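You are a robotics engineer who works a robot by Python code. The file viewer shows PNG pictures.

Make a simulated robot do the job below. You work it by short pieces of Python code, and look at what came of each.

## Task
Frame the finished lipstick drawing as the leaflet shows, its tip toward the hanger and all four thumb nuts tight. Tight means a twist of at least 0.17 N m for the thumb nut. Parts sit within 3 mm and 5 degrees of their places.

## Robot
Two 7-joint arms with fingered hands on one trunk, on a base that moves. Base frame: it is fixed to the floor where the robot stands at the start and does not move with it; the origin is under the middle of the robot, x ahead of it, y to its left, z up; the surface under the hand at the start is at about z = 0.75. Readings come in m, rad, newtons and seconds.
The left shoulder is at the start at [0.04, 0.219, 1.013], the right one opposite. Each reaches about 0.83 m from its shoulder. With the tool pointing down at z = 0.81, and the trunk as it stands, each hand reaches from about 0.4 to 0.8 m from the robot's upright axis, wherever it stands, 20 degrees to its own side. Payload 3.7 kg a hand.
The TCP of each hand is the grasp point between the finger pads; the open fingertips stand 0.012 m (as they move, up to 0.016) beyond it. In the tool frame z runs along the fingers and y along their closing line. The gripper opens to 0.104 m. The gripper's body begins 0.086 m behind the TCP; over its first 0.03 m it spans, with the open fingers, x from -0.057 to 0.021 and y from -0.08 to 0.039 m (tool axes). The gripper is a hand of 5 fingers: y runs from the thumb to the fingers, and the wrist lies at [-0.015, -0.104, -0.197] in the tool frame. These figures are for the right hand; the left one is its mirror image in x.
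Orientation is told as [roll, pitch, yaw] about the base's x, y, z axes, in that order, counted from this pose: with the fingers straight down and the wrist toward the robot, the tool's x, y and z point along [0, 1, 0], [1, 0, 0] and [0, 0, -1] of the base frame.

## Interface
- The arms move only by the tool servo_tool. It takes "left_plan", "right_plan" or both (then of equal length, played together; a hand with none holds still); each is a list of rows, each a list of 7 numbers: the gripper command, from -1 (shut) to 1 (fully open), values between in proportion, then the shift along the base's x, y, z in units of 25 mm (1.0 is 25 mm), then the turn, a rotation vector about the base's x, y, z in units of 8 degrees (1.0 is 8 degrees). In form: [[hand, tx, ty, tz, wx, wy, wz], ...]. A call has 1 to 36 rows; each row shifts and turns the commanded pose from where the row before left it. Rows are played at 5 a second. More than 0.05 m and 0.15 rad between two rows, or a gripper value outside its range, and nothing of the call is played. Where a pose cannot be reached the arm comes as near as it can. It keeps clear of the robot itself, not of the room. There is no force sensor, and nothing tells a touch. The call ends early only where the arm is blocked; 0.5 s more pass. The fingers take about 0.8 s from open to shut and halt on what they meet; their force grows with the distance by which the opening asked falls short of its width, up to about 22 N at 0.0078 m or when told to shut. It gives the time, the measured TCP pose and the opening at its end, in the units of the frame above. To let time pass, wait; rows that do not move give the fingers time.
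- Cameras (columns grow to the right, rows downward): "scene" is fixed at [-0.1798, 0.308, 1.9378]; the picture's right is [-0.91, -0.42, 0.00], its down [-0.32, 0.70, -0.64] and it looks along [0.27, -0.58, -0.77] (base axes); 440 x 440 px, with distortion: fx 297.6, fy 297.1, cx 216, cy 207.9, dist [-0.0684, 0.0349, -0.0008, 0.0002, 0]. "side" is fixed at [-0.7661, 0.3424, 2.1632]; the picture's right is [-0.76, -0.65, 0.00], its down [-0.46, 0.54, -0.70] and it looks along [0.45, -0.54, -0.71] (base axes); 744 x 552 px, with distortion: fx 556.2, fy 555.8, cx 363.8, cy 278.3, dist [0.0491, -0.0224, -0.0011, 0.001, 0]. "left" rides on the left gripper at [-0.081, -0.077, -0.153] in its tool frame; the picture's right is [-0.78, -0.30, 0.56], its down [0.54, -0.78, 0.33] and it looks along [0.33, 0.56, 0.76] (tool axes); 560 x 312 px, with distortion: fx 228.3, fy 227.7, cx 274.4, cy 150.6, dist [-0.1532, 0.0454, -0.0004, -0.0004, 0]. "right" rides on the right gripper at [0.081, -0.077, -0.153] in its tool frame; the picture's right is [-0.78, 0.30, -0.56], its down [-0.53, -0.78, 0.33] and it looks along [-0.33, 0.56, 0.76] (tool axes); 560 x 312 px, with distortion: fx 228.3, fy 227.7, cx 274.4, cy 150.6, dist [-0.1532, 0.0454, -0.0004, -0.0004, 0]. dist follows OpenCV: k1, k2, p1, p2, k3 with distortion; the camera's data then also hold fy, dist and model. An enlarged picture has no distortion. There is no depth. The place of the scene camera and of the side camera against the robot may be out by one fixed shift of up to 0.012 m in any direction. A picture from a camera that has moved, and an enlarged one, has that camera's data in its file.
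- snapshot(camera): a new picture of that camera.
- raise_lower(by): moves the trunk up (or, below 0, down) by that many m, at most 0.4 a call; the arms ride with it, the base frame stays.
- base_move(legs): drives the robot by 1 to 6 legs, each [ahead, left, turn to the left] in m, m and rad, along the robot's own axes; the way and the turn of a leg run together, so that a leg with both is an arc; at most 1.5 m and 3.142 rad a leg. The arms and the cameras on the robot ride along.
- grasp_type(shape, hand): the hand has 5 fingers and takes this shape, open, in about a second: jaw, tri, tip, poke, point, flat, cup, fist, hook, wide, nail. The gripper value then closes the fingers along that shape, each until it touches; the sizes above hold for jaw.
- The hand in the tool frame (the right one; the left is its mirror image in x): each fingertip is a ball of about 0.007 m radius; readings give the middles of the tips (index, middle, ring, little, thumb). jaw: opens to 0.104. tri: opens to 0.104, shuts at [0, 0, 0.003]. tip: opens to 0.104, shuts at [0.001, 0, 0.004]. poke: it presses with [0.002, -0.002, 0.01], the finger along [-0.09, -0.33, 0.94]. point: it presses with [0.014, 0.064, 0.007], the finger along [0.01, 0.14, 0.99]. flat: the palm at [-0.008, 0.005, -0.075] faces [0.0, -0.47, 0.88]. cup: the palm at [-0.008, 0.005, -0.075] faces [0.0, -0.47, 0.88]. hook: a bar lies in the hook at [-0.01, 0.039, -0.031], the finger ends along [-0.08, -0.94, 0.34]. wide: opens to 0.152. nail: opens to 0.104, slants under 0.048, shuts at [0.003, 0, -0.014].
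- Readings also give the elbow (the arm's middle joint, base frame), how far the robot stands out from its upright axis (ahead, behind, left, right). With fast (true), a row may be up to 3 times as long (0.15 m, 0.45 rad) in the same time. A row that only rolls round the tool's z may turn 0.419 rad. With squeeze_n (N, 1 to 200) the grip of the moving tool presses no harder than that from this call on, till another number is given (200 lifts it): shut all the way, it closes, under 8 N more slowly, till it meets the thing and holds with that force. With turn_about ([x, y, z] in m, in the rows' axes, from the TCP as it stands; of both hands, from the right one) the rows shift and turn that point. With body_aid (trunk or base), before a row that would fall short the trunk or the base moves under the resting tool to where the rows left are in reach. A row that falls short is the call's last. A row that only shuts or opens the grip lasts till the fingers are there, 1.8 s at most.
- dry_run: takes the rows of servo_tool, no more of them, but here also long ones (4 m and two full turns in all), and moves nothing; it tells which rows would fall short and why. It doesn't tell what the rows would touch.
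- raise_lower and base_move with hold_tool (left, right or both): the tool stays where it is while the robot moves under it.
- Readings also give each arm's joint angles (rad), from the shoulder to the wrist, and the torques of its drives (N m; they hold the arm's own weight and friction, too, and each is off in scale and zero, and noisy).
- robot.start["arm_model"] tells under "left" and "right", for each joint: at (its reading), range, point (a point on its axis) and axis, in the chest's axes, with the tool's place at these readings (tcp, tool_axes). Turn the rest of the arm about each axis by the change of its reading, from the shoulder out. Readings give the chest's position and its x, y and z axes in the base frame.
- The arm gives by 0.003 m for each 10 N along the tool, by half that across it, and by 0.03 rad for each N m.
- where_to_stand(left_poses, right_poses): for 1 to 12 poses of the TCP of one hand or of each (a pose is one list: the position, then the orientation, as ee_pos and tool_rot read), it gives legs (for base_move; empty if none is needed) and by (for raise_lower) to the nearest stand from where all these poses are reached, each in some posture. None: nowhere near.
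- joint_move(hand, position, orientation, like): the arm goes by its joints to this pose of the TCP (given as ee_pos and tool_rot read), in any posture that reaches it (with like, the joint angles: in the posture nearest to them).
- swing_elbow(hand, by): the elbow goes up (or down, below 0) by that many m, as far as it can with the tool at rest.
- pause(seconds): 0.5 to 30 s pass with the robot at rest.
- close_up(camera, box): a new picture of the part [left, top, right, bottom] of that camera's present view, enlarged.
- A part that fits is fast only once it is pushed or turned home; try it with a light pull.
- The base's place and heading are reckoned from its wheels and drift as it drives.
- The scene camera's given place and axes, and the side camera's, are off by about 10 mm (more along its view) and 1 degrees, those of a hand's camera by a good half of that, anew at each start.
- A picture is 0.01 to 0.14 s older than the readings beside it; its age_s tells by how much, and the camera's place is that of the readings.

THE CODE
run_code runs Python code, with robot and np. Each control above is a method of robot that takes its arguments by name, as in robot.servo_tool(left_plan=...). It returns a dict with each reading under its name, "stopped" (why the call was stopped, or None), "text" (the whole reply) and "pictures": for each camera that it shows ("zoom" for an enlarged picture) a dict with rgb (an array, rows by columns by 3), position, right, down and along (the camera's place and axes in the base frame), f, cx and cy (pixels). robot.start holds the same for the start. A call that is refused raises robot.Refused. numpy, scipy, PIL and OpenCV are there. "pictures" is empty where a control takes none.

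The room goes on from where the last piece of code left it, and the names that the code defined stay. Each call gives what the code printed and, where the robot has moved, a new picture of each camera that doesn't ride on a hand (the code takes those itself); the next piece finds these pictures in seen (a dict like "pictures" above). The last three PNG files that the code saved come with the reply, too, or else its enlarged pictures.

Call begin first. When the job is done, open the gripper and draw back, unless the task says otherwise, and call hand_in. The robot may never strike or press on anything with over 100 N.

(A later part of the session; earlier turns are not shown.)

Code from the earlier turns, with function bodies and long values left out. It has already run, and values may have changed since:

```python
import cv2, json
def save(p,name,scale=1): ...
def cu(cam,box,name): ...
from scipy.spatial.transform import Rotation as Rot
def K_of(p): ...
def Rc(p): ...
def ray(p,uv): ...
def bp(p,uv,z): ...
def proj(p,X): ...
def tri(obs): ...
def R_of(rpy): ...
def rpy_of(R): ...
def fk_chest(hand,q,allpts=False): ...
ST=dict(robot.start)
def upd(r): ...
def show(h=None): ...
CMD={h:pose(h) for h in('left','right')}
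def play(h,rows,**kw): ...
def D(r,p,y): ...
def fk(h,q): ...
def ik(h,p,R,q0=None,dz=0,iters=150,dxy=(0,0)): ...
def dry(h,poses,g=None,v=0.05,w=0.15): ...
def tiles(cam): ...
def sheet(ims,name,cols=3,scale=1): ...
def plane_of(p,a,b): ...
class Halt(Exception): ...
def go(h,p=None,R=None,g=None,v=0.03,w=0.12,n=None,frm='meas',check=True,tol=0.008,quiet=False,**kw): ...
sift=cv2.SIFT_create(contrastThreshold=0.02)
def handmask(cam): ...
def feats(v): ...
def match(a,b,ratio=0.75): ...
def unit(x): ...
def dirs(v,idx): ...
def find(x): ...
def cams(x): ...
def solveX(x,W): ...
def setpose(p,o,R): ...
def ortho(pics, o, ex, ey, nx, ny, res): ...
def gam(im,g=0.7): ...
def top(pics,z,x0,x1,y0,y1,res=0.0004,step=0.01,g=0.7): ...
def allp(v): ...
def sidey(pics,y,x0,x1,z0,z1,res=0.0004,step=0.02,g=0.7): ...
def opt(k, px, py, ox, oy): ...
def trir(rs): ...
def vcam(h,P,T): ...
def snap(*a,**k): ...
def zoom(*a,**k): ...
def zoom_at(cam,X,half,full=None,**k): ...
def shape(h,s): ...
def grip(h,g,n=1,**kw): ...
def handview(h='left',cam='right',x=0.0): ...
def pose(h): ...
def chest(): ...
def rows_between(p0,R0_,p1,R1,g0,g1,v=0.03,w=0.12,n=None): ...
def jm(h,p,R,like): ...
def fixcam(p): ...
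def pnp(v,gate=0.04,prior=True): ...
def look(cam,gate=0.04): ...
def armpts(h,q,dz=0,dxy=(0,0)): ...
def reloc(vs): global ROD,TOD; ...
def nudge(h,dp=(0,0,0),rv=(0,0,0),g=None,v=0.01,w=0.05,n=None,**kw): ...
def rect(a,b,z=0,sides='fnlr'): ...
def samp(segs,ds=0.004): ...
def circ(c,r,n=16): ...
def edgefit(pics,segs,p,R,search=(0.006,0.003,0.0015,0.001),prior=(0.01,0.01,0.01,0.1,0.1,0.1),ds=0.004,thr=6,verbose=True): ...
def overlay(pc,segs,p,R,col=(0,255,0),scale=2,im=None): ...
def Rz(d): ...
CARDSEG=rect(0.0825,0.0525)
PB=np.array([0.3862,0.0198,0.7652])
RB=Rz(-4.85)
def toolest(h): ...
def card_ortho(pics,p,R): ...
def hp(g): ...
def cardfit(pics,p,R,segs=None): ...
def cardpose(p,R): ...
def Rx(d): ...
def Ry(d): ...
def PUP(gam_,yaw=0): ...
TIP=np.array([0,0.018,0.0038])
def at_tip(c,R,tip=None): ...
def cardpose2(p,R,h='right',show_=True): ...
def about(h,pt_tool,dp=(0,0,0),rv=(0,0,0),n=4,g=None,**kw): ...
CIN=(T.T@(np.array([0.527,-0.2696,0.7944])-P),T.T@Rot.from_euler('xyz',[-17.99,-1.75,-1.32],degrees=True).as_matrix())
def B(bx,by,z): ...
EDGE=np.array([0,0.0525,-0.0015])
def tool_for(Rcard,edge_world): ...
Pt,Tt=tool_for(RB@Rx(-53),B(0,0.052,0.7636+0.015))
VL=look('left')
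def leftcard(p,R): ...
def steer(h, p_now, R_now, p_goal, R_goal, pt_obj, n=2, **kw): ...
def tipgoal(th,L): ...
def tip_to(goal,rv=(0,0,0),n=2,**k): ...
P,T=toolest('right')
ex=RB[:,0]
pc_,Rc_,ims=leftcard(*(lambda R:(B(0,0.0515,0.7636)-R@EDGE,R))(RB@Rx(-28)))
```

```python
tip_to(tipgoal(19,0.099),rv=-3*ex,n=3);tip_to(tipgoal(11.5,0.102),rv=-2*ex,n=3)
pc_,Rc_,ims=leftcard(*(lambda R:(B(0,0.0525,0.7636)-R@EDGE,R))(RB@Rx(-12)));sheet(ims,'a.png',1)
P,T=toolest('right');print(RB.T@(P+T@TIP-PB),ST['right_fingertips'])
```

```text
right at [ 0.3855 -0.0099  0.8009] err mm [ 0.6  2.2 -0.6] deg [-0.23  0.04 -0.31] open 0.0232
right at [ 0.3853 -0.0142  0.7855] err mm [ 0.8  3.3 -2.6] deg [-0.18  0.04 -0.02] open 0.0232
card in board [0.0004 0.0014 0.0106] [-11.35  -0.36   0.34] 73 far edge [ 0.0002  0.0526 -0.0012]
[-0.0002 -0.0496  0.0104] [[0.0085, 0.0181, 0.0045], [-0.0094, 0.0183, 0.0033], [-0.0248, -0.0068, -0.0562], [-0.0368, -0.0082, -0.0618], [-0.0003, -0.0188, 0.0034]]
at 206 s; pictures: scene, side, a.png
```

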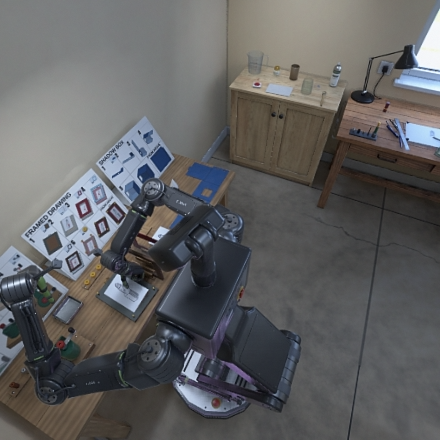

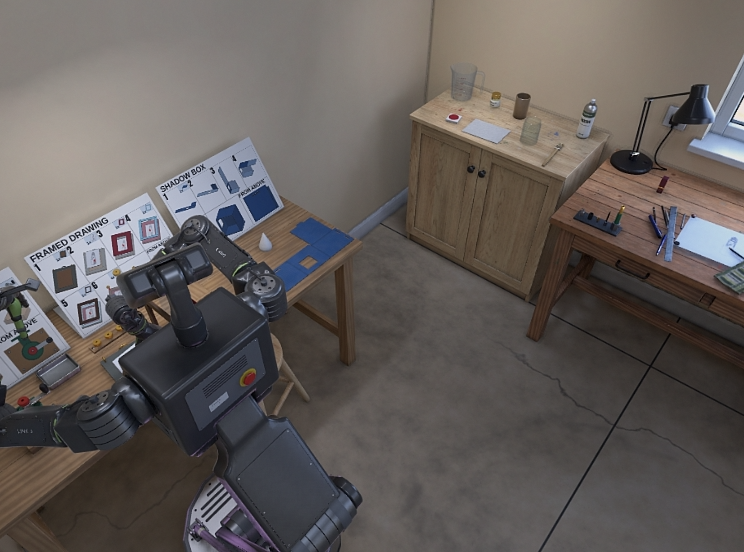

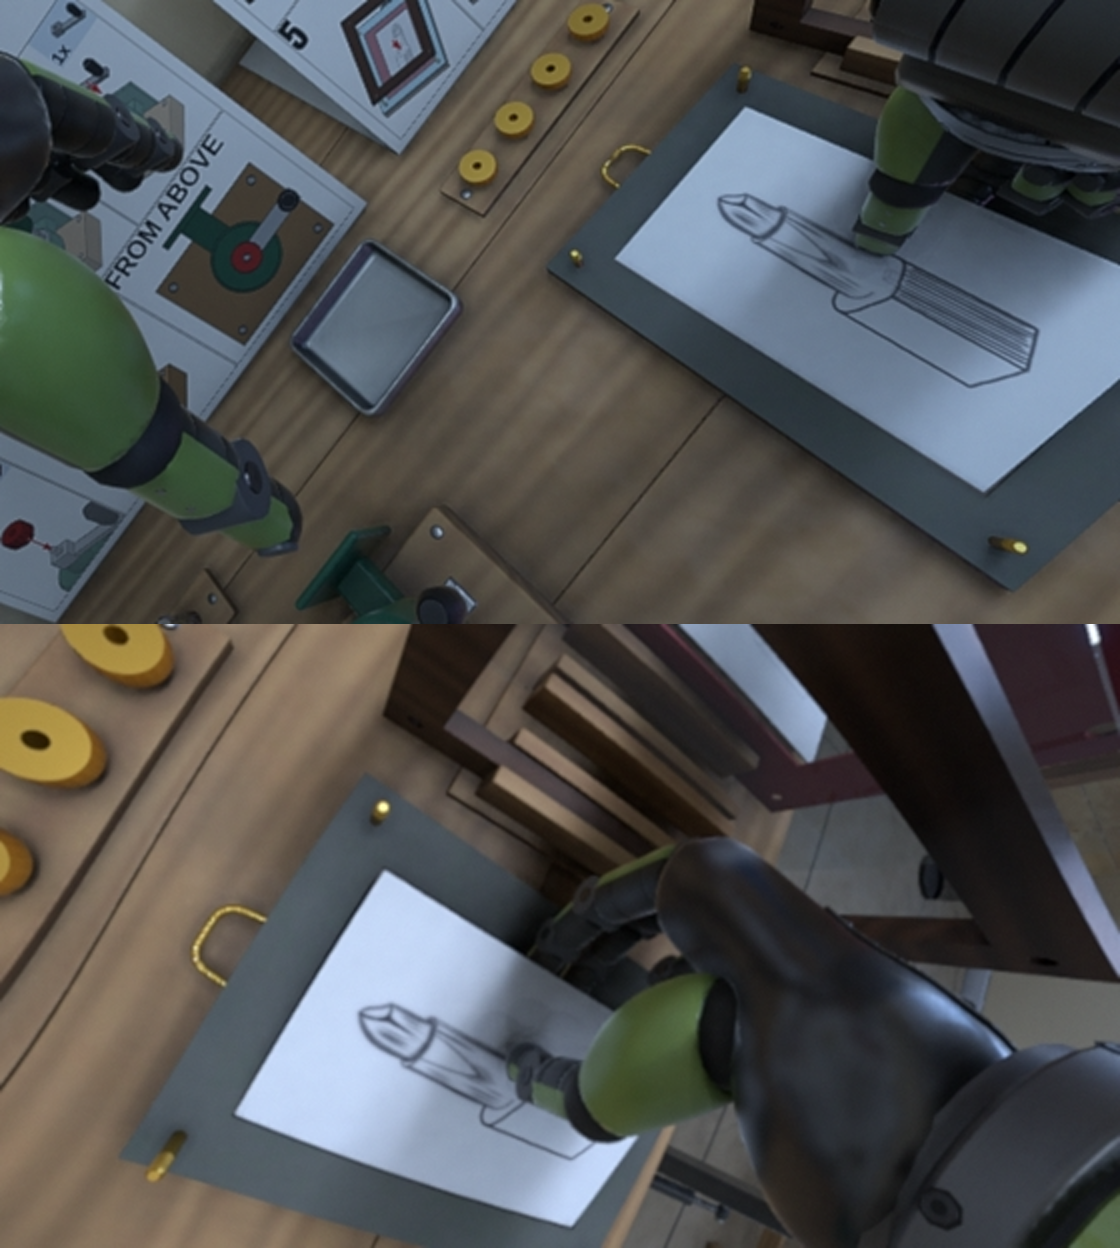

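```python
about('right',TIP,dp=(0,0.0,0.006),n=2,g=-0.08,squeeze_n=200)
print(ST['right_fingertips'])
pc_,Rc_,ims=leftcard(B(0,0,0.7652),RB);sheet(ims,'a.png',1)
```

```text
right at [ 0.3838 -0.0155  0.7928] err mm [-0.7  2.  -1.3] deg [-0.26 -0.11 -0.03] open 0.0466
[[0.0088, 0.0314, 0.0037], [-0.0093, 0.0312, 0.0044], [-0.0248, -0.0068, -0.0562], [-0.0368, -0.0082, -0.0618], [0.0001, -0.0309, 0.0031]]
card in board [ 0.0003  0.0006 -0.0014] [-0.03  0.18  0.05] 74 far edge [ 0.0003  0.0531 -0.0029]
at 207 s; pictures: scene, side, a.png
```

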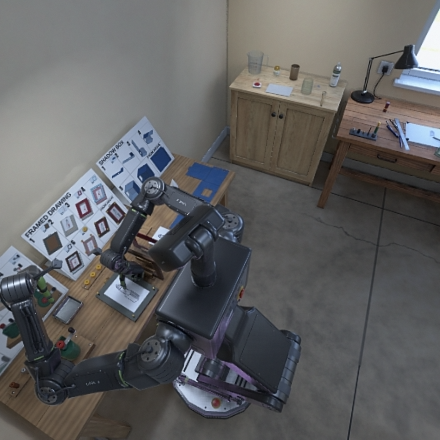

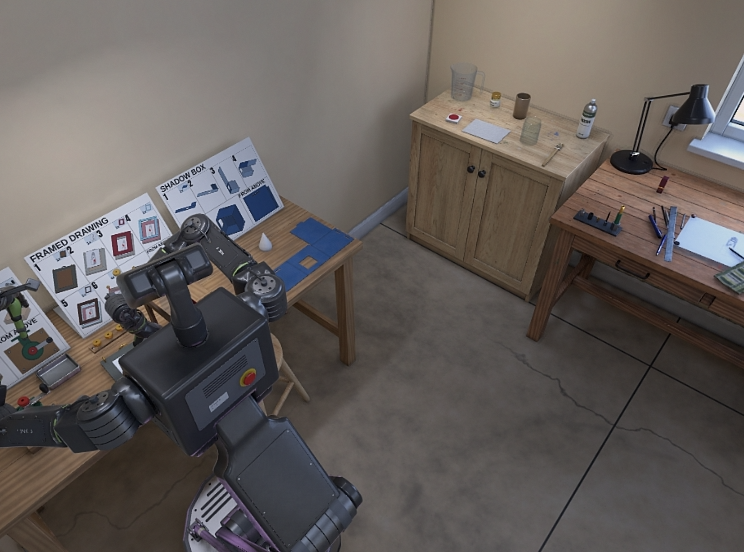

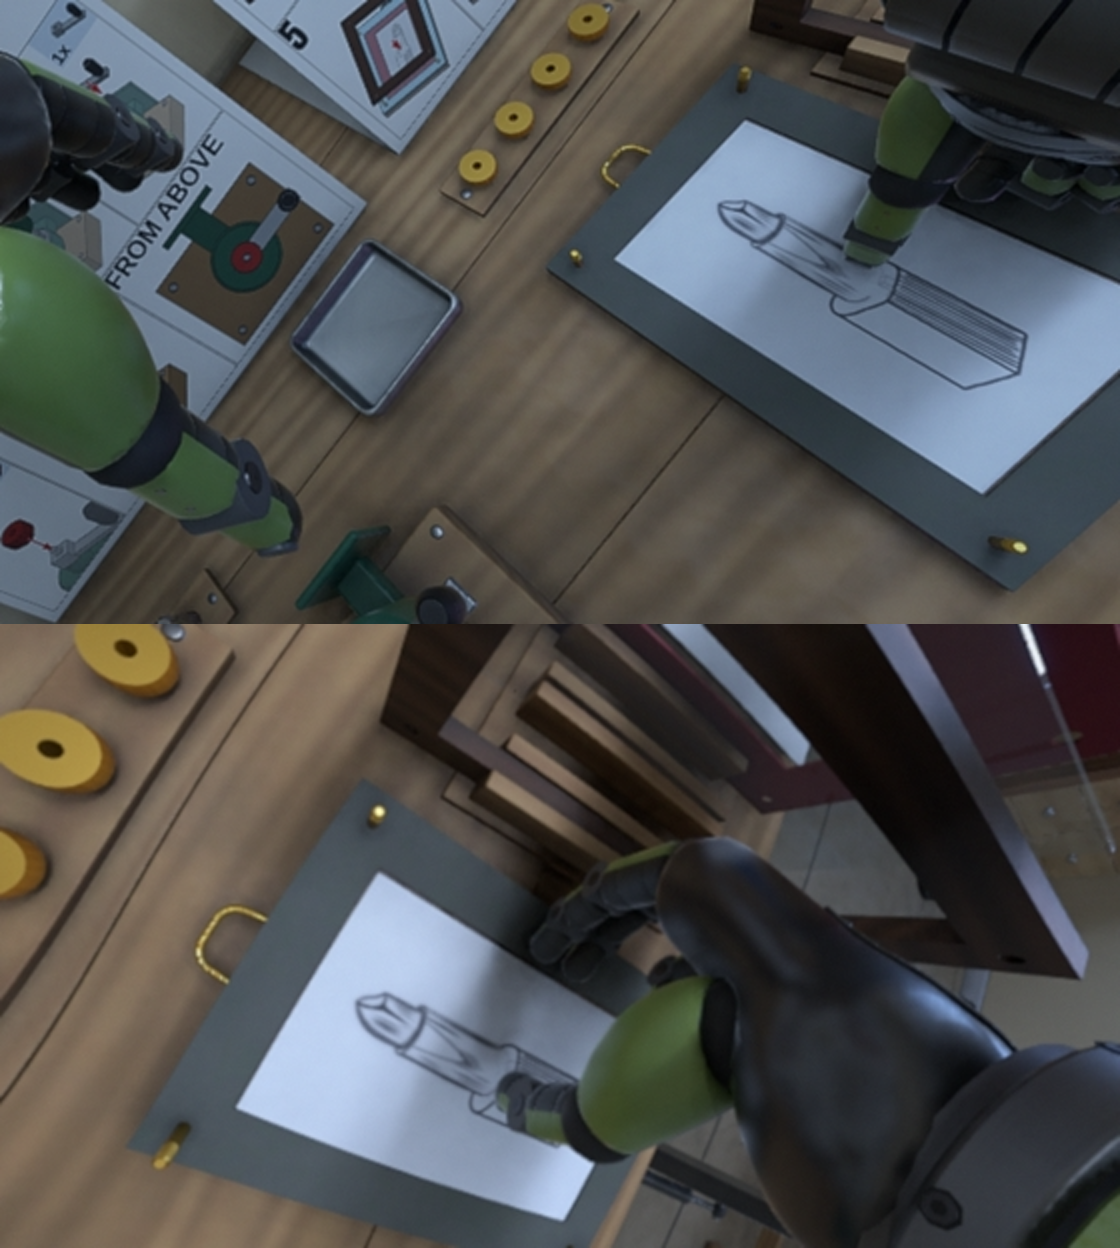

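```python
nudge('right',(0,0.03,0.012),v=0.012)
f=snap('right');STUD=[(0.095,0.067),(0.095,-0.067),(-0.095,0.067),(-0.095,-0.067)]
z=[zoom_at('right',[B(*STUD[k],0.778)],36,full=f) for k in(0,1)]+[zoom_at('right',[[0.57,y,0.768]],50,full=f) for y in(0.055,-0.026)]
fl=snap('left');z+=[zoom_at('left',[B(*STUD[k],0.778)],30,full=fl) for k in(1,2)]
sheet(z,'a.png',3)
nudge('right',(0,0.0,0.22),v=0.025)
VR=look('right')
sheet([top(allp(VR),0.7652,0.26,0.6,-0.09,0.12,res=0.0004,step=0.02,g=0.9)],'b.png',1)
```

```text
right at [0.3846 0.0151 0.8061] err mm [ 0.2  2.6 -0. ] deg [-0.26 -0.11 -0.26] open 0.0473 elbow [0.3448, -0.2376, 1.1374]
right at [0.3851 0.0145 1.0255] err mm [ 0.7  2.  -0.6] deg [-0.19 -0.07 -0.06] open 0.0473 elbow [0.3194, -0.2558, 1.2522]
pnp inl 48 / 76 corr [-2.2  0.4 -0.2 -0.6 -6.3  0.2] sd [0.88 0.55 0.25 1.22 1.97 0.56]
 tool by vision [0.3828 0.0133 1.0252] [ -3.71  23.68 -97.85]  read [0.3851 0.0145 1.0255]
at 210 s; pictures: scene, side, a.png, b.png
```

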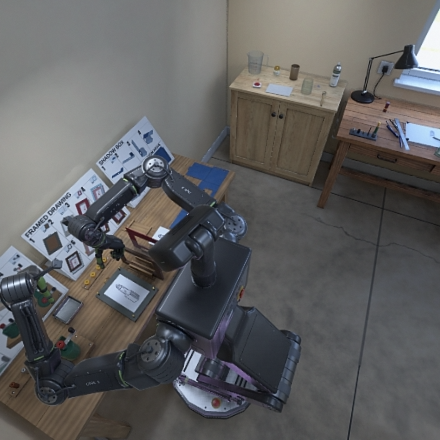

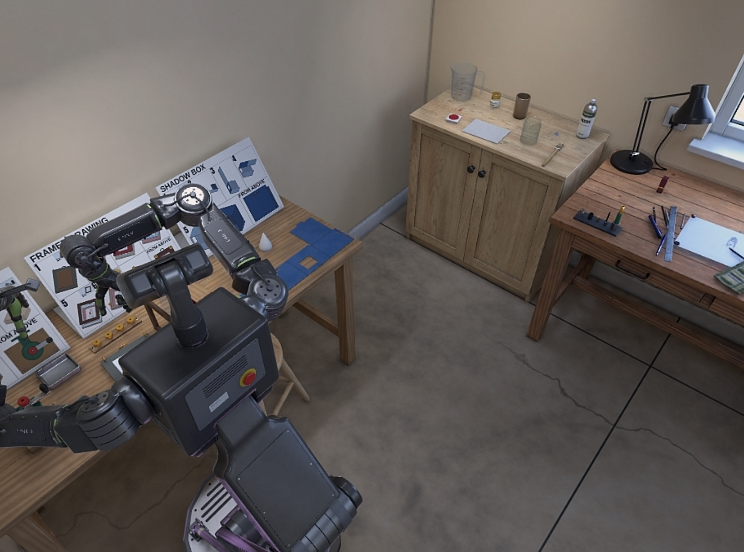

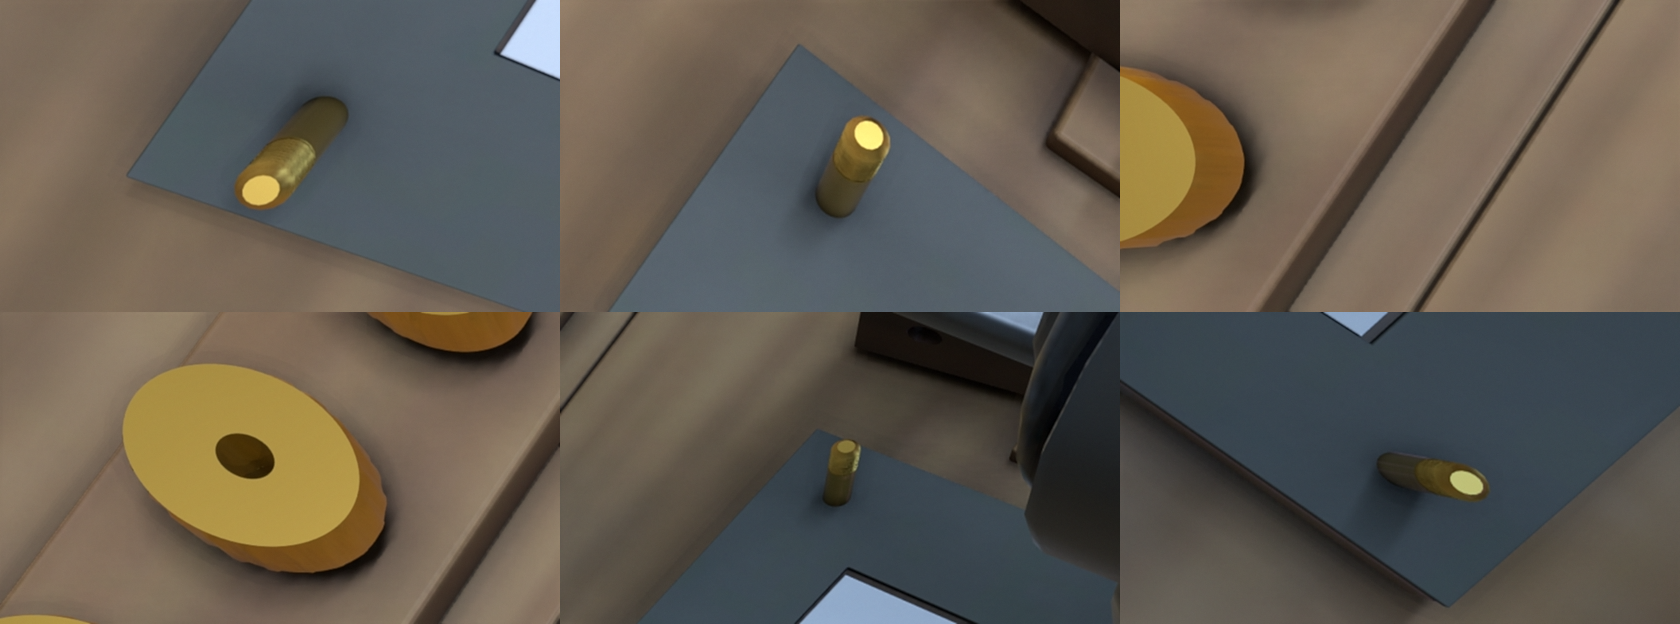

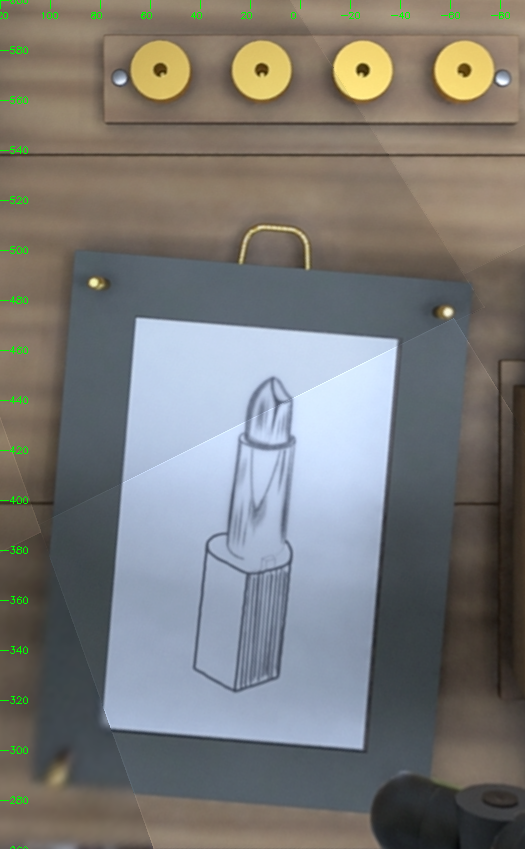

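```python
sd_=snap('side');print([bp(sd_,uv,0).round(2) for uv in[(0,551),(200,551),(372,551),(550,551),(743,551),(743,400)]])
RPICK=np.array([[0,0,1],[0,-1,0],[1,0,0.]]).T
def RPLACE(tilt,yaw=-4.85): return Rz(yaw)@Ry(tilt)@Rx(-90)@RPICK
print(RPLACE(10))
path=[((0.24,-0.186,0.835),RPICK),((0.285,-0.186,0.835),RPICK),((0.285,-0.186,1.03),RPICK),((0.285,-0.14,1.03),Rx(-45)@RPICK),((0.285,-0.05,1.0),RPLACE(0,0)),((0.286,0.028,0.95),RPLACE(0)),((0.286,0.028,0.785),RPLACE(8)),((0.24,0.03,0.785),RPLACE(8))]
for dx,dy,dz in[(-0.25,0,-0.15),(-0.3,0,-0.15),(-0.3,0,-0.25),(-0.25,-0.05,-0.2)]:
  print('base',dx,dy,dz)
  for q in([0.5,0.5,-0.3,1.5,-1.5,1.2,-0.5],[0.5,0.5,-0.3,1.5,1.5,-1.2,0.5],[0.5,0.5,-0.3,1.5,0,1.2,1.5],[0.5,0.5,-0.3,1.5,0,-1.2,-1.5]):
    out=[]
    for p,R in path:
        q,er=ik('right',p,R,q0=q,dz=dz,dxy=(dx,dy));out.append(np.r_[q,er*100,armpts('right',q,dz,(dx,dy))[0]])
    out=np.array(out)
    if out[:,7].max()<0.1: print(out[[1,2,4,6]].round(2))
```

```text
[array([0.73, 0.62, 0.  ]), array([0.17, 0.16, 0.  ]), array([-0.31, -0.24,  0.  ]), array([-0.81, -0.66,  0.  ]), array([-1.33, -1.12,  0.  ]), array([-1.15, -1.8 ,  0.  ])]
[[ 0.0845  0.173   0.9813]
 [ 0.9964 -0.0147 -0.0833]
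 [ 0.      0.9848 -0.1736]]
base -0.25 0 -0.15
[[ 0.11 -0.38 -0.18  1.94 -1.42 -0.83  2.4   0.   -0.18 -0.1   0.69]
 [ 0.62 -0.38 -0.24  2.07 -1.13 -1.27  1.83  0.01 -0.04 -0.1   0.75]
 [ 0.55  0.16 -0.69  2.01 -1.22 -0.76  1.18  0.   -0.05 -0.26  0.72]
 [ 0.38  0.01 -0.94  1.49 -1.77 -1.04  1.72  0.   -0.1  -0.2   0.69]]
[[ 0.11 -0.38 -0.18  1.94  1.73  0.83 -0.74  0.   -0.18 -0.1   0.69]
 [ 0.62 -0.38 -0.24  2.07  2.01  1.27 -1.31  0.01 -0.04 -0.1   0.75]
 [ 0.55  0.16 -0.69  2.01  1.92  0.76 -1.96  0.   -0.05 -0.26  0.72]
 [ 0.38  0.01 -0.94  1.49  1.37  1.04 -1.42  0.   -0.1  -0.2   0.69]]
base -0.3 0 -0.15
[[ 0.27 -0.37 -0.11  1.75 -1.42 -0.82  2.45  0.   -0.18 -0.1   0.7 ]
 [ 0.71 -0.38 -0.16  1.88 -1.13 -1.18  1.92  0.   -0.07 -0.1   0.77]
 [ 0.62  0.11 -0.63  1.83 -1.28 -0.66  1.29  0.   -0.08 -0.24  0.73]
 [ 0.47 -0.05 -0.87  1.3  -1.8  -0.98  1.83  0.   -0.12 -0.19  0.7 ]]
[[ 0.27 -0.37 -0.11  1.75  1.72  0.82 -0.69  0.   -0.18 -0.1   0.7 ]
 [ 0.71 -0.38 -0.16  1.88  2.01  1.18 -1.22  0.   -0.07 -0.1   0.77]
 [ 0.62  0.11 -0.63  1.83  1.86  0.66 -1.85  0.   -0.08 -0.24  0.73]
 [ 0.47 -0.05 -0.87  1.3   1.34  0.98 -1.31  0.   -0.12 -0.19  0.7 ]]
base -0.3 0 -0.25
[[ 0.46 -0.37 -0.16  1.87 -1.23 -1.    2.13  0.   -0.13 -0.1   0.62]
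 [ 1.02 -0.38 -0.12  1.79 -1.07 -1.34  1.78  0.   -0.02 -0.1   0.74]
 [ 0.89  0.13 -0.65  1.86 -0.89 -0.81  1.01  0.   -0.02 -0.25  0.69]
 [ 0.59 -0.02 -0.87  1.55 -1.49 -0.95  1.47  0.   -0.09 -0.19  0.62]]
[[ 0.46 -0.37 -0.16  1.87 -1.23 -1.01  2.13  0.   -0.13 -0.1   0.62]
 [ 1.02 -0.38 -0.12  1.79 -1.07 -1.34  1.78  0.   -0.02 -0.1   0.74]
 [ 0.89  0.13 -0.65  1.86 -0.89 -0.81  1.01  0.   -0.02 -0.25  0.69]
 [ 0.59 -0.02 -0.87  1.55 -1.49 -0.95  1.47  0.   -0.09 -0.19  0.62]]
base -0.25 -0.05 -0.2
[[ 0.23 -0.38 -0.36  1.92 -1.42 -1.06  2.33  0.   -0.14 -0.14  0.65]
 [ 0.82 -0.38 -0.37  1.95 -1.18 -1.48  1.87  0.01 -0.   -0.14  0.74]
 [ 0.81  0.11 -0.87  1.95 -1.09 -0.99  1.1   0.    0.01 -0.29  0.72]
 [ 0.57 -0.06 -1.11  1.47 -1.55 -1.19  1.55  0.   -0.05 -0.23  0.67]]
[[ 0.23 -0.38 -0.36  1.92  1.72  1.06 -0.81  0.   -0.14 -0.14  0.65]
 [ 0.81 -0.38 -0.37  1.95  1.96  1.48 -1.27  0.01 -0.   -0.14  0.74]
 [ 0.81  0.11 -0.87  1.95  2.05  0.99 -2.04  0.    0.01 -0.29  0.72]
 [ 0.57 -0.06 -1.11  1.47  1.6   1.19 -1.59  0.   -0.05 -0.23  0.67]]
at 210 s; pictures: none, as the robot has not moved
```

```python
RPICK=np.array([[0,0,-1],[0,1,0],[1,0,0.]]).T
def RPLACE(tilt,yaw=-4.85): return Rz(yaw)@Ry(tilt)@Rx(90)@RPICK
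path=[((0.24,-0.186,0.835),RPICK),((0.285,-0.186,0.835),RPICK),((0.285,-0.186,1.03),RPICK),((0.285,-0.14,1.03),Rx(45)@RPICK),((0.285,-0.05,1.0),RPLACE(0,0)),((0.286,0.028,0.95),RPLACE(0)),((0.286,0.028,0.785),RPLACE(8)),((0.24,0.03,0.785),RPLACE(8))]
for dx,dy,dz in[(-0.25,0,-0.15),(-0.3,0,-0.2),(-0.25,0.03,-0.25),(-0.2,0.0,-0.15)]:
  print('base',dx,dy,dz)
  for q in([0.5,0.8,-0.8,1.8,-1.5,1.0,-1.5],[0.5,0.8,-0.8,1.8,1.5,-1.0,1.5],[0.5,0.8,-0.8,1.8,0,0.5,-1.5],[0.5,0.8,-0.8,1.8,0,-0.5,1.5],[0.5,0.8,-0.8,1.8,1.5,0.5,0],[0.5,0.8,-0.8,1.8,-1.5,-0.5,0]):
    out=[]
    for p,R in path:
        q,er=ik('right',p,R,q0=q,dz=dz,dxy=(dx,dy));out.append(np.r_[q,er*100,armpts('right',q,dz,(dx,dy))[0]])
    out=np.array(out)
    if out[:,7].max()<0.1: print(out[[1,2,3,4,6]].round(2))
```

```text
base -0.25 0 -0.15
[[ 0.54  1.06 -0.79  2.06 -0.16 -0.16 -0.3   0.01 -0.13 -0.49  0.85]
 [ 1.58  1.22 -1.35  2.13  0.72 -0.34 -0.61  0.   -0.1  -0.51  0.99]
 [ 0.72  0.75 -0.56  2.19 -0.19 -0.48  0.25  0.   -0.06 -0.43  0.81]
 [ 0.28 -0.36 -0.29  2.01 -0.99 -0.17  0.55  0.01 -0.13 -0.1   0.7 ]
 [ 0.22 -0.14 -0.7   1.49 -2.07 -0.82  1.82  0.   -0.14 -0.16  0.68]]
[[ 0.38  0.95 -0.55  2.06  0.6  -0.2  -1.16  0.   -0.14 -0.47  0.81]
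 [ 0.97  1.03 -0.58  2.13  1.   -0.61 -1.11  0.   -0.08 -0.48  0.9 ]
 [ 0.55  0.43 -0.25  2.19  0.36 -0.52 -0.55  0.   -0.06 -0.34  0.74]
 [ 0.27 -0.38 -0.27  2.01 -0.93 -0.15  0.47  0.01 -0.13 -0.09  0.7 ]
 [ 0.21 -0.15 -0.69  1.49 -2.08 -0.81  1.83  0.   -0.15 -0.16  0.68]]
[[ 0.8   1.15 -1.12  2.06 -0.78 -0.23  0.41  0.01 -0.12 -0.5   0.88]
 [ 1.97  1.22 -1.8   2.13  0.39 -0.26 -0.2   0.   -0.11 -0.51  1.03]
 [ 0.98  0.94 -0.91  2.19 -0.51 -0.58  0.76  0.   -0.06 -0.46  0.88]
 [ 0.63  0.24 -0.79  2.01 -1.19 -0.88  1.24  0.01 -0.03 -0.28  0.74]
 [ 0.44  0.05 -1.03  1.49 -1.68 -1.12  1.71  0.   -0.08 -0.22  0.7 ]]
[[ 0.3   0.85 -0.41  2.06  0.91 -0.28 -1.54  0.01 -0.15 -0.45  0.78]
 [ 0.8   0.82 -0.3   2.13  1.03 -0.82 -1.31  0.   -0.06 -0.45  0.84]
 [ 0.52  0.27 -0.14  2.19  0.54 -0.59 -0.85  0.   -0.06 -0.3   0.72]
 [ 0.27 -0.38 -0.27  2.01 -0.92 -0.15  0.47  0.02 -0.13 -0.09  0.7 ]
 [ 0.21 -0.15 -0.69  1.49 -2.08 -0.81  1.83  0.   -0.15 -0.16  0.68]]
[[ 0.63  1.1  -0.9   2.06 -0.46 -0.18  0.03  0.01 -0.12 -0.49  0.86]
 [ 1.79  1.23 -1.59  2.13  0.57 -0.29 -0.42  0.   -0.1  -0.51  1.01]
 [ 0.82  0.85 -0.71  2.19 -0.36 -0.52  0.52  0.   -0.06 -0.45  0.84]
 [ 0.41 -0.05 -0.51  2.01 -1.25 -0.51  1.03  0.01 -0.09 -0.19  0.7 ]
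 [ 0.26 -0.09 -0.77  1.49 -1.97 -0.88  1.78  0.01 -0.13 -0.17  0.68]]
base -0.3 0 -0.2
[[ 1.03  1.07 -1.16  1.93 -0.17 -0.16 -0.09  0.   -0.13 -0.49  0.85]
 [ 2.2   1.05 -1.98  1.89  0.63 -0.14 -0.31  0.01 -0.13 -0.48  1.03]
 [ 1.06  0.79 -0.77  1.98 -0.17 -0.46  0.41  0.   -0.07 -0.43  0.83]
 [ 0.61 -0.12 -0.41  1.86 -1.06 -0.47  0.87  0.02 -0.08 -0.17  0.68]
 [ 0.38 -0.19 -0.63  1.44 -1.94 -0.73  1.72  0.01 -0.15 -0.15  0.65]]
[[ 0.76  0.98 -0.81  1.93  0.69 -0.21 -1.08  0.01 -0.14 -0.47  0.8 ]
 [ 1.38  1.   -0.93  1.89  1.17 -0.53 -1.17  0.   -0.09 -0.47  0.91]
 [ 0.83  0.51 -0.4   1.98  0.32 -0.49 -0.36  0.   -0.06 -0.37  0.76]
 [ 0.52 -0.38 -0.2   1.86 -0.75 -0.23  0.33  0.02 -0.12 -0.1   0.69]
 [ 0.36 -0.21 -0.6   1.44 -1.98 -0.71  1.73  0.01 -0.15 -0.14  0.65]]
[[ 1.14  1.09 -1.31  1.93 -0.48 -0.17  0.26  0.01 -0.13 -0.49  0.87]
 [ 2.29  1.03 -2.1   1.89  0.31 -0.12  0.06  0.   -0.14 -0.48  1.04]
 [ 1.19  0.86 -0.96  1.98 -0.34 -0.5   0.69  0.02 -0.07 -0.45  0.86]
 [ 0.79  0.17 -0.7   1.86 -1.06 -0.79  1.17  0.01 -0.04 -0.26  0.72]
 [ 0.55 -0.01 -0.92  1.44 -1.6  -1.    1.65  0.   -0.1  -0.2   0.67]]
[[ 0.67  0.92 -0.66  1.93  0.9  -0.27 -1.35  0.01 -0.14 -0.46  0.78]
 [ 1.18  0.88 -0.63  1.89  1.15 -0.7  -1.3   0.   -0.08 -0.45  0.86]
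 [ 0.79  0.4  -0.29  1.98  0.46 -0.54 -0.61  0.   -0.06 -0.34  0.74]
 [ 0.52 -0.38 -0.2   1.86 -0.75 -0.23  0.33  0.02 -0.12 -0.1   0.69]
 [ 0.36 -0.21 -0.6   1.44 -1.98 -0.71  1.73  0.01 -0.15 -0.14  0.65]]
[[ 1.01  1.07 -1.14  1.93 -0.11 -0.15 -0.16  0.   -0.13 -0.49  0.85]
 [ 2.17  1.06 -1.95  1.89  0.7  -0.15 -0.39  0.01 -0.13 -0.48  1.02]
 [ 1.04  0.77 -0.74  1.98 -0.13 -0.46  0.36  0.   -0.07 -0.43  0.82]
 [ 0.58 -0.18 -0.36  1.86 -1.03 -0.42  0.79  0.   -0.09 -0.15  0.68]
 [ 0.36 -0.21 -0.6   1.44 -1.98 -0.71  1.73  0.01 -0.15 -0.14  0.65]]
base -0.25 0.03 -0.25
[[ 1.04  1.28 -1.07  2.12  0.26 -0.17 -0.4   0.01 -0.13 -0.49  0.83]
 [ 2.1   1.21 -1.63  1.97  1.44 -0.36 -1.12  0.   -0.12 -0.48  0.95]
 [ 1.17  0.97 -0.75  2.14  0.07 -0.54  0.38  0.   -0.05 -0.44  0.82]
 [ 0.77  0.15 -0.57  2.1  -0.77 -0.84  0.81  0.    0.   -0.22  0.66]
 [ 0.39  0.01 -0.79  1.8  -1.53 -0.86  1.35  0.   -0.1  -0.18  0.59]]
[[ 0.69  1.18 -0.64  2.12  0.85 -0.26 -1.08  0.   -0.13 -0.48  0.79]
 [ 1.36  1.08 -0.71  1.97  1.34 -0.71 -1.24  0.02 -0.07 -0.46  0.86]
 [ 0.92  0.68 -0.35  2.14  0.43 -0.64 -0.25  0.   -0.02 -0.38  0.74]
 [ 0.57 -0.32 -0.24  2.1  -0.46 -0.5   0.08  0.01 -0.05 -0.08  0.64]
 [ 0.2  -0.22 -0.55  1.8  -1.81 -0.54  1.4   0.   -0.15 -0.11  0.58]]
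[[ 1.24  1.3  -1.3   2.12 -0.1  -0.16 -0.    0.   -0.13 -0.49  0.85]
 [ 2.78  1.05 -2.49  1.97  1.22 -0.02 -0.69  0.   -0.15 -0.46  1.03]
 [ 1.35  1.05 -0.98  2.14 -0.09 -0.54  0.64  0.01 -0.06 -0.45  0.85]
 [ 0.95  0.37 -0.8   2.1  -0.78 -1.05  1.08  0.    0.02 -0.29  0.72]
 [ 0.64  0.19 -1.09  1.8  -1.32 -1.19  1.41  0.   -0.03 -0.23  0.63]]
[[ 0.54  1.07 -0.42  2.12  1.03 -0.37 -1.34  0.01 -0.13 -0.46  0.75]
 [ 1.21  0.95 -0.46  1.97  1.29 -0.86 -1.3   0.01 -0.04 -0.44  0.83]
 [ 0.86  0.54 -0.22  2.14  0.54 -0.71 -0.48  0.   -0.01 -0.35  0.72]
 [ 0.55 -0.38 -0.2   2.1  -0.37 -0.47 -0.06  0.   -0.06 -0.07  0.64]
 [ 0.2  -0.22 -0.55  1.8  -1.81 -0.54  1.4   0.   -0.15 -0.11  0.58]]
[[ 1.08  1.29 -1.12  2.12  0.19 -0.16 -0.32  0.01 -0.13 -0.49  0.84]
 [ 2.22  1.21 -1.77  1.97  1.45 -0.32 -1.1   0.   -0.12 -0.48  0.96]
 [ 1.2   0.99 -0.8   2.14  0.04 -0.54  0.43  0.   -0.05 -0.44  0.83]
 [ 0.8   0.2  -0.61  2.1  -0.78 -0.88  0.87  0.    0.01 -0.24  0.67]
 [ 0.44  0.06 -0.86  1.8  -1.48 -0.94  1.36  0.   -0.08 -0.19  0.6 ]]
base -0.2 0.0 -0.15
[[ 0.25  1.1  -0.55  2.23 -0.09 -0.2  -0.43  0.02 -0.12 -0.49  0.84]
 [ 1.2   1.28 -0.89  2.31  0.8  -0.48 -0.72  0.01 -0.08 -0.52  0.95]
 [ 0.57  0.72 -0.42  2.37 -0.06 -0.57  0.07  0.   -0.03 -0.42  0.79]
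 [ 0.13 -0.38 -0.37  2.18 -0.83 -0.19  0.32  0.01 -0.12 -0.09  0.69]
 [ 0.08 -0.12 -0.75  1.64 -2.1  -0.83  1.76  0.01 -0.14 -0.17  0.67]]
[[ 0.12  0.95 -0.34  2.23  0.59 -0.25 -1.2   0.   -0.14 -0.47  0.79]
 [ 0.78  1.05 -0.35  2.31  0.98 -0.71 -1.06  0.01 -0.05 -0.49  0.88]
 [ 0.45  0.4  -0.18  2.38  0.36 -0.63 -0.58  0.01 -0.03 -0.34  0.72]
 [ 0.13 -0.38 -0.37  2.18 -0.84 -0.19  0.32  0.01 -0.12 -0.09  0.69]
 [ 0.08 -0.12 -0.75  1.64 -2.1  -0.83  1.76  0.01 -0.14 -0.17  0.67]]
[[ 0.64  1.25 -1.04  2.23 -0.81 -0.31  0.4   0.   -0.1  -0.51  0.89]
 [ 1.68  1.34 -1.43  2.31  0.61 -0.38 -0.45  0.   -0.09 -0.52  0.99]
 [ 0.89  1.01 -0.85  2.37 -0.46 -0.68  0.7   0.   -0.03 -0.48  0.88]
 [ 0.56  0.27 -0.84  2.18 -1.19 -0.96  1.13  0.   -0.   -0.29  0.72]
 [ 0.36  0.1  -1.1   1.64 -1.69 -1.19  1.62  0.   -0.06 -0.23  0.69]]
[[ 0.04  0.74 -0.15  2.23  0.98 -0.42 -1.71  0.01 -0.15 -0.43  0.74]
 [ 0.67  0.74 -0.09  2.31  1.02 -1.01 -1.3   0.01 -0.02 -0.43  0.81]
 [ 0.42  0.18 -0.06  2.37  0.55 -0.74 -0.92  0.   -0.03 -0.27  0.7 ]
 [ 0.13 -0.38 -0.37  2.18 -0.84 -0.19  0.32  0.01 -0.12 -0.09  0.69]
 [ 0.08 -0.12 -0.75  1.64 -2.1  -0.83  1.76  0.01 -0.14 -0.17  0.67]]
[[ 0.42  1.19 -0.77  2.23 -0.57 -0.24  0.11  0.01 -0.11 -0.51  0.87]
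 [ 1.5   1.33 -1.23  2.31  0.69 -0.41 -0.55  0.   -0.08 -0.52  0.98]
 [ 0.73  0.92 -0.65  2.37 -0.33 -0.62  0.48  0.   -0.03 -0.46  0.84]
 [ 0.35  0.02 -0.61  2.18 -1.22 -0.63  0.96  0.01 -0.06 -0.21  0.69]
 [ 0.18 -0.03 -0.87  1.64 -1.93 -0.95  1.69  0.01 -0.11 -0.19  0.67]]
at 210 s; pictures: none, as the robot has not moved
```

```python
go('right',(0.40,-0.35,1.05),PUP(65,-10),v=0.03)
Rl=Ry(30)@PUP(65,-10)
go('right',(0.30,-0.42,1.03),Rl,v=0.03)
f=snap('right');im=cv2.resize(gam(f['rgb'],0.7),None,fx=2,fy=2,interpolation=cv2.INTER_CUBIC)
im=overlay(f,rect(0.25,0.35),np.array([-0.55,0,0.0]),np.eye(3),im=im);save({'rgb':im},'a.png')
```

```text
right at [ 0.3978 -0.3502  1.0484] err mm [-2.2 -0.2 -1.6] deg [0.08 0.25 0.35] open 0.0473 elbow [0.1513, -0.5007, 1.2052]
Traceback (most recent call last):
  File "code61", line 4, in <module>
    go('right',(0.30,-0.42,1.03),Rl,v=0.03)
    ~~^^^^^^^^^^^^^^^^^^^^^^^^^^^^^^^^^^^^^
  File "code17", line 10, in go
    if not d['text'].startswith('every row'): raise Halt(d['text'])
                                              ^^^^^^^^^^^^^^^^^^^^^
Halt: right hand would fall short: row 5 (row 5: joint 3, 6 at its end (1 is at the shoulder); short by 0.014 m and 0.052 rad; another posture of the arm reaches the last pose; with body_aid the robot looks for a place from which the rows are in reach)
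right fingertips at the last pose, as now bent (base frame): [[0.299, -0.447, 1.014], [0.283, -0.444, 1.023], [0.306, -0.432, 1.091], [0.299, -0.431, 1.103], [0.313, -0.39, 1.038]]
at 214 s; pictures: scene, side
```

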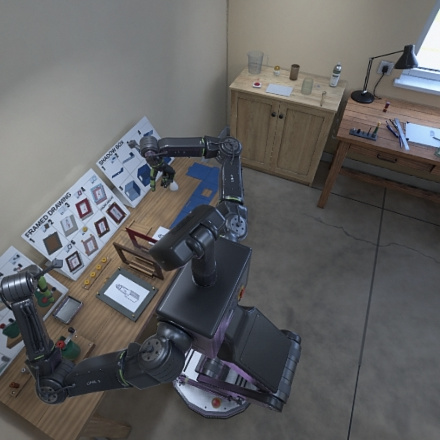

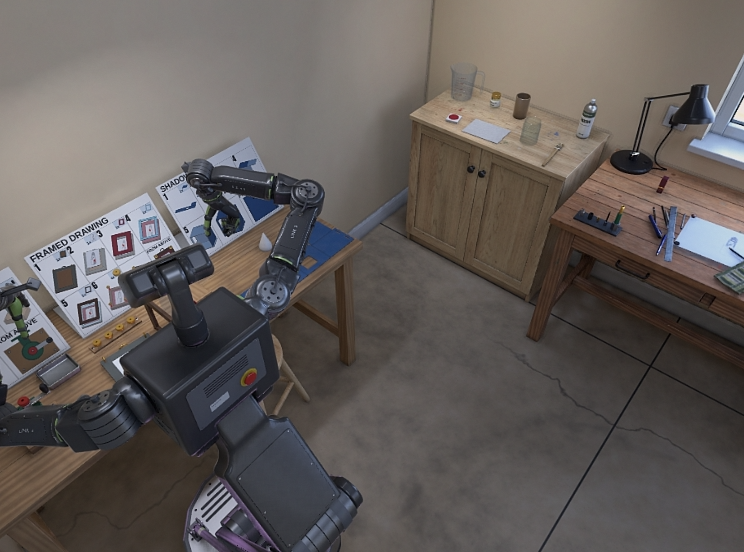

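```python
f=snap('right');im=cv2.resize(gam(f['rgb'],0.7),None,fx=2,fy=2,interpolation=cv2.INTER_CUBIC)
im=overlay(f,rect(0.2,0.33),np.array([-0.55,0,0.0]),np.eye(3),im=im);save({'rgb':im},'a.png')
s_=snap('scene');save({'rgb':overlay(s_,rect(0.2,0.33),np.array([-0.55,0,0.0]),np.eye(3))},'b.png')
```

```text
at 214 s; pictures: a.png, b.png
```

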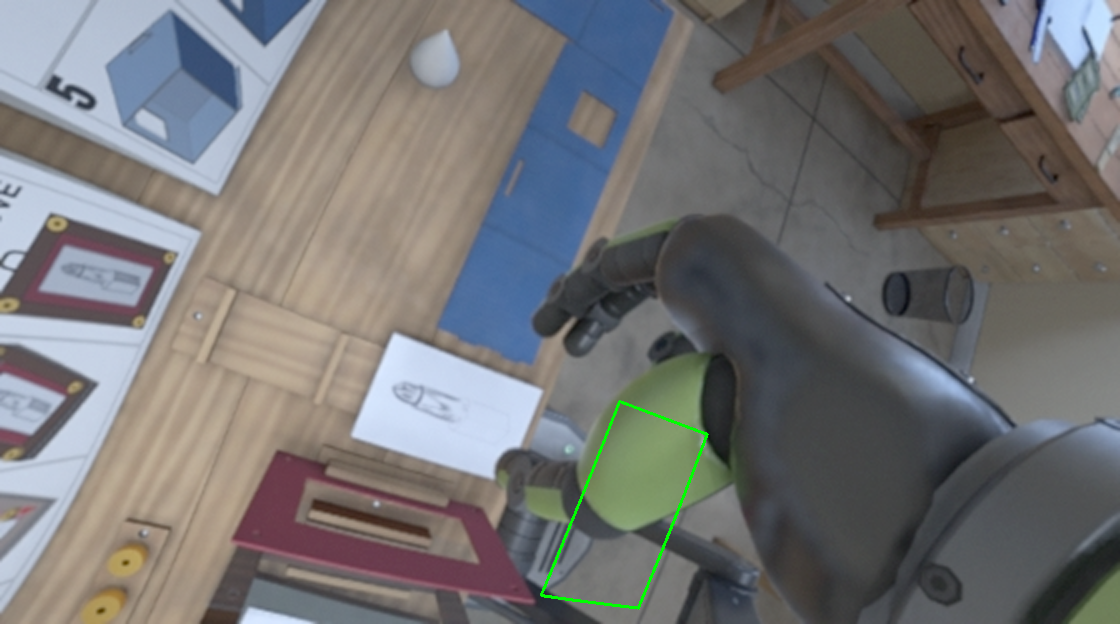

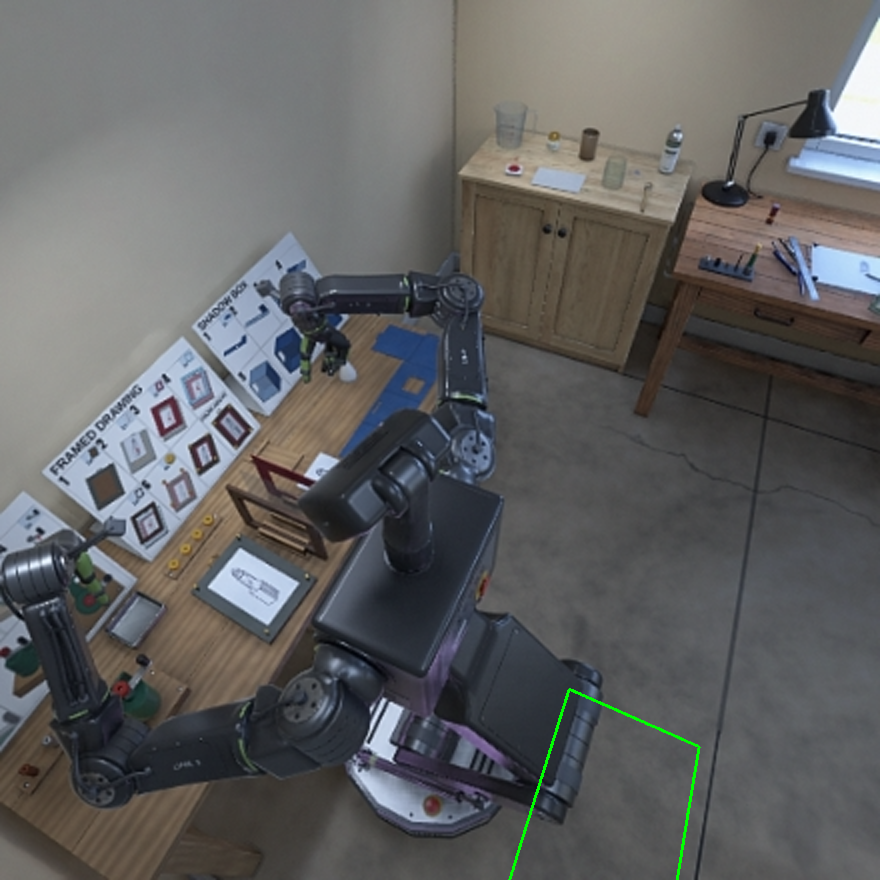

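```python
upd(robot.base_move(legs=[[-0.27,0,0]]));upd(robot.raise_lower(by=-0.15));print(ST['robot x, y, heading'],ST['chest position'],ST['stands out']);show()
for h in CMD: CMD[h]=pose(h)
# candidate observer poses
tg=np.array([B(a,b,0.79) for a,b in STUD])
for P,e in [((0.36,0.17,0.98),(0,-10,-30)),((0.34,0.15,0.98),(-10,-10,-25)),((0.38,0.17,1.0),(0,-15,-20)),((0.36,0.14,0.97),(-10,0,-15)),((0.38,0.16,0.98),(0,-5,-15))]:
    c=vcam('left',np.array(P),D(*e));q,er=ik('left',P,D(*e));print(P,e,c['position'],proj(c,tg).round(0).tolist(),q.round(2),round(er,4),armpts('left',q)[0])
```

```text
[-0.2911, -0.0013, 0.0] [-0.2872, -0.0021, 0.98] [0.598, 0.43, 0.459, 0.571]
left pos [0.2289 0.1897 0.9107] rpy [  0.23   0.34 -24.92] open 0.1028 q [ 1.15  0.57 -0.47  1.8   1.01 -1.86  0.3 ] t 218.4
right pos [ 0.1284 -0.3519  0.8986] rpy [ -0.34  24.98 -99.69] open 0.0473 q [ 2.16  1.14 -1.84  1.81 -1.42  1.93 -0.77] t 218.4
(0.36, 0.17, 0.98) (0, -10, -30) [0.2271 0.1556 1.1205] [[329.0, 151.0], [372.0, 95.0], [426.0, 212.0], [484.0, 131.0]] [ 1.43  0.36 -0.51  1.16  0.95 -1.55 -0.08] 0.0 [0.0465 0.3224 0.9555]
(0.34, 0.15, 0.98) (-10, -10, -25) [0.2192 0.1507 1.1316] [[305.0, 162.0], [353.0, 116.0], [384.0, 233.0], [446.0, 167.0]] [ 1.38  0.36 -0.45  1.24  0.98 -1.59  0.1 ] 0.0 [0.0449 0.3221 0.9403]
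(0.38, 0.17, 1.0) (0, -15, -20) [0.2405 0.1368 1.1305] [[361.0, 166.0], [416.0, 114.0], [455.0, 253.0], [550.0, 177.0]] [ 1.44  0.35 -0.53  1.19  0.81 -1.48  0.08] 0.0 [0.0485 0.3171 0.9585]
(0.36, 0.14, 0.97) (-10, 0, -15) [0.2679 0.1125 1.1384] [[308.0, 143.0], [368.0, 99.0], [379.0, 235.0], [457.0, 177.0]] [ 1.5   0.26 -0.55  1.    0.87 -1.64  0.22] 0.0 [0.0571 0.2891 0.9759]
(0.38, 0.16, 0.98) (0, -5, -15) [0.2676 0.1084 1.1293] [[346.0, 143.0], [407.0, 90.0], [431.0, 238.0], [528.0, 169.0]] [ 1.52  0.27 -0.61  1.02  0.77 -1.58  0.15] 0.0001 [0.0564 0.2923 0.9817]
at 218 s; pictures: scene, side
```

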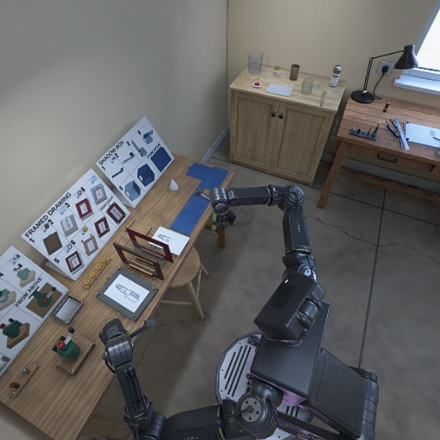

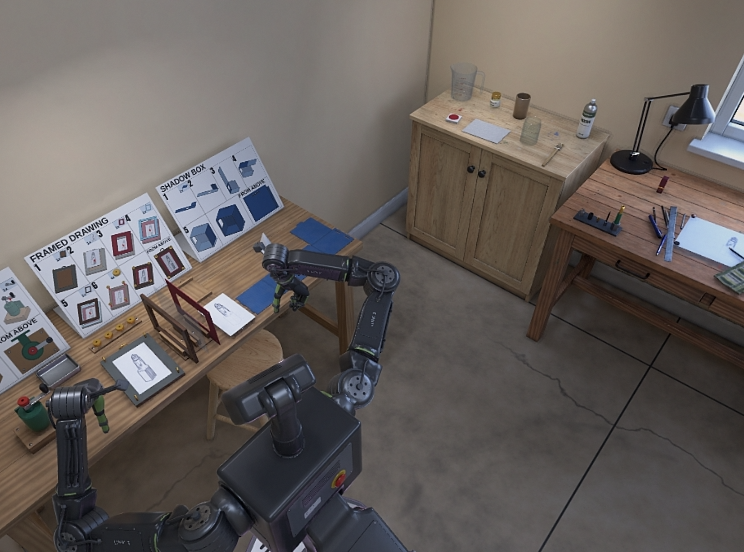

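```python
go('left',(0.26,0.17,0.99),D(0,-5,-20));go('left',(0.38,0.16,0.98),D(0,-5,-15));print(ST['stands out'])
VL=look('left',0.06);reloc([VL])
FIX={}
for cam,boxes in dict(scene=[[x,y,x+74,y+74] for x,y in[(20,190),(70,170),(110,130),(80,240),(0,260),(140,200)]],side=[[x,y,x+124,y+92] for x,y in[(20,230),(90,200),(150,150),(60,300),(0,330),(150,260)]]).items():
    T_=[zoom(cam,b) for b in boxes];N=[];Ds=[]
    for t in T_:
        kp,de=sift.detectAndCompute(cv2.normalize(cv2.cvtColor(t['rgb'],cv2.COLOR_RGB2GRAY),None,0,255,cv2.NORM_MINMAX),None)
        N.append((np.array([k.pt for k in kp])-0.25-[t['cx'],t['cy']])/t['f']);Ds.append(de)
    d=np.vstack(Ds);vv=dict(cam=cam,full=T_[0],n=np.vstack(N),d=np.sqrt(d/d.sum(1,keepdims=True)).astype(np.float32))
    _f=feats;feats=lambda v:None
    o,R,sd=pnp(vv,gate=0.05);feats=_f;FIX[cam]=(o,R);print(cam,o,T_[0]['f'])
```

```text
left at [0.2614 0.1694 0.9885] err mm [ 1.4 -0.6 -1.5] deg [-0.03 -0.09  0.22] open 0.1028 elbow [0.0324, 0.3689, 0.9517]
left at [0.3792 0.1584 0.9803] err mm [-0.8 -1.6  0.3] deg [ 0.21  0.14 -0.07] open 0.1028 elbow [0.0577, 0.3071, 0.9889]
[0.747, 0.43, 0.379, 0.571]
pnp inl 224 / 269 corr [ 4.3  1.3 -0.9  0.9  1.9  1.8] sd [0.18 0.16 0.21 0.21 0.51 0.28]
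 tool by vision [0.3831 0.1603 0.9798] [  0.14  -4.66 -15.05]  read [0.3792 0.1584 0.9803]
odom->map yaw 0.145 t [0.0016 0.001  0.    ]
pnp inl 470 / 523 corr [ -7.8   4.1   7.7  16.8 -12.7  -1.3] sd [1.13 1.05 0.91 0.59 0.94 0.56]
scene [-0.1875  0.3121  1.9455] 1681.6
pnp inl 499 / 569 corr [-1.  -5.2 -8.2 10.7  0.6 -0.3] sd [2.48 2.62 2.52 0.9  1.68 1.11]
side [-0.7671  0.3372  2.155 ] 3353.6
at 221 s; pictures: scene, side, 788_zoom.png, 789_zoom.png, 790_zoom.png
```

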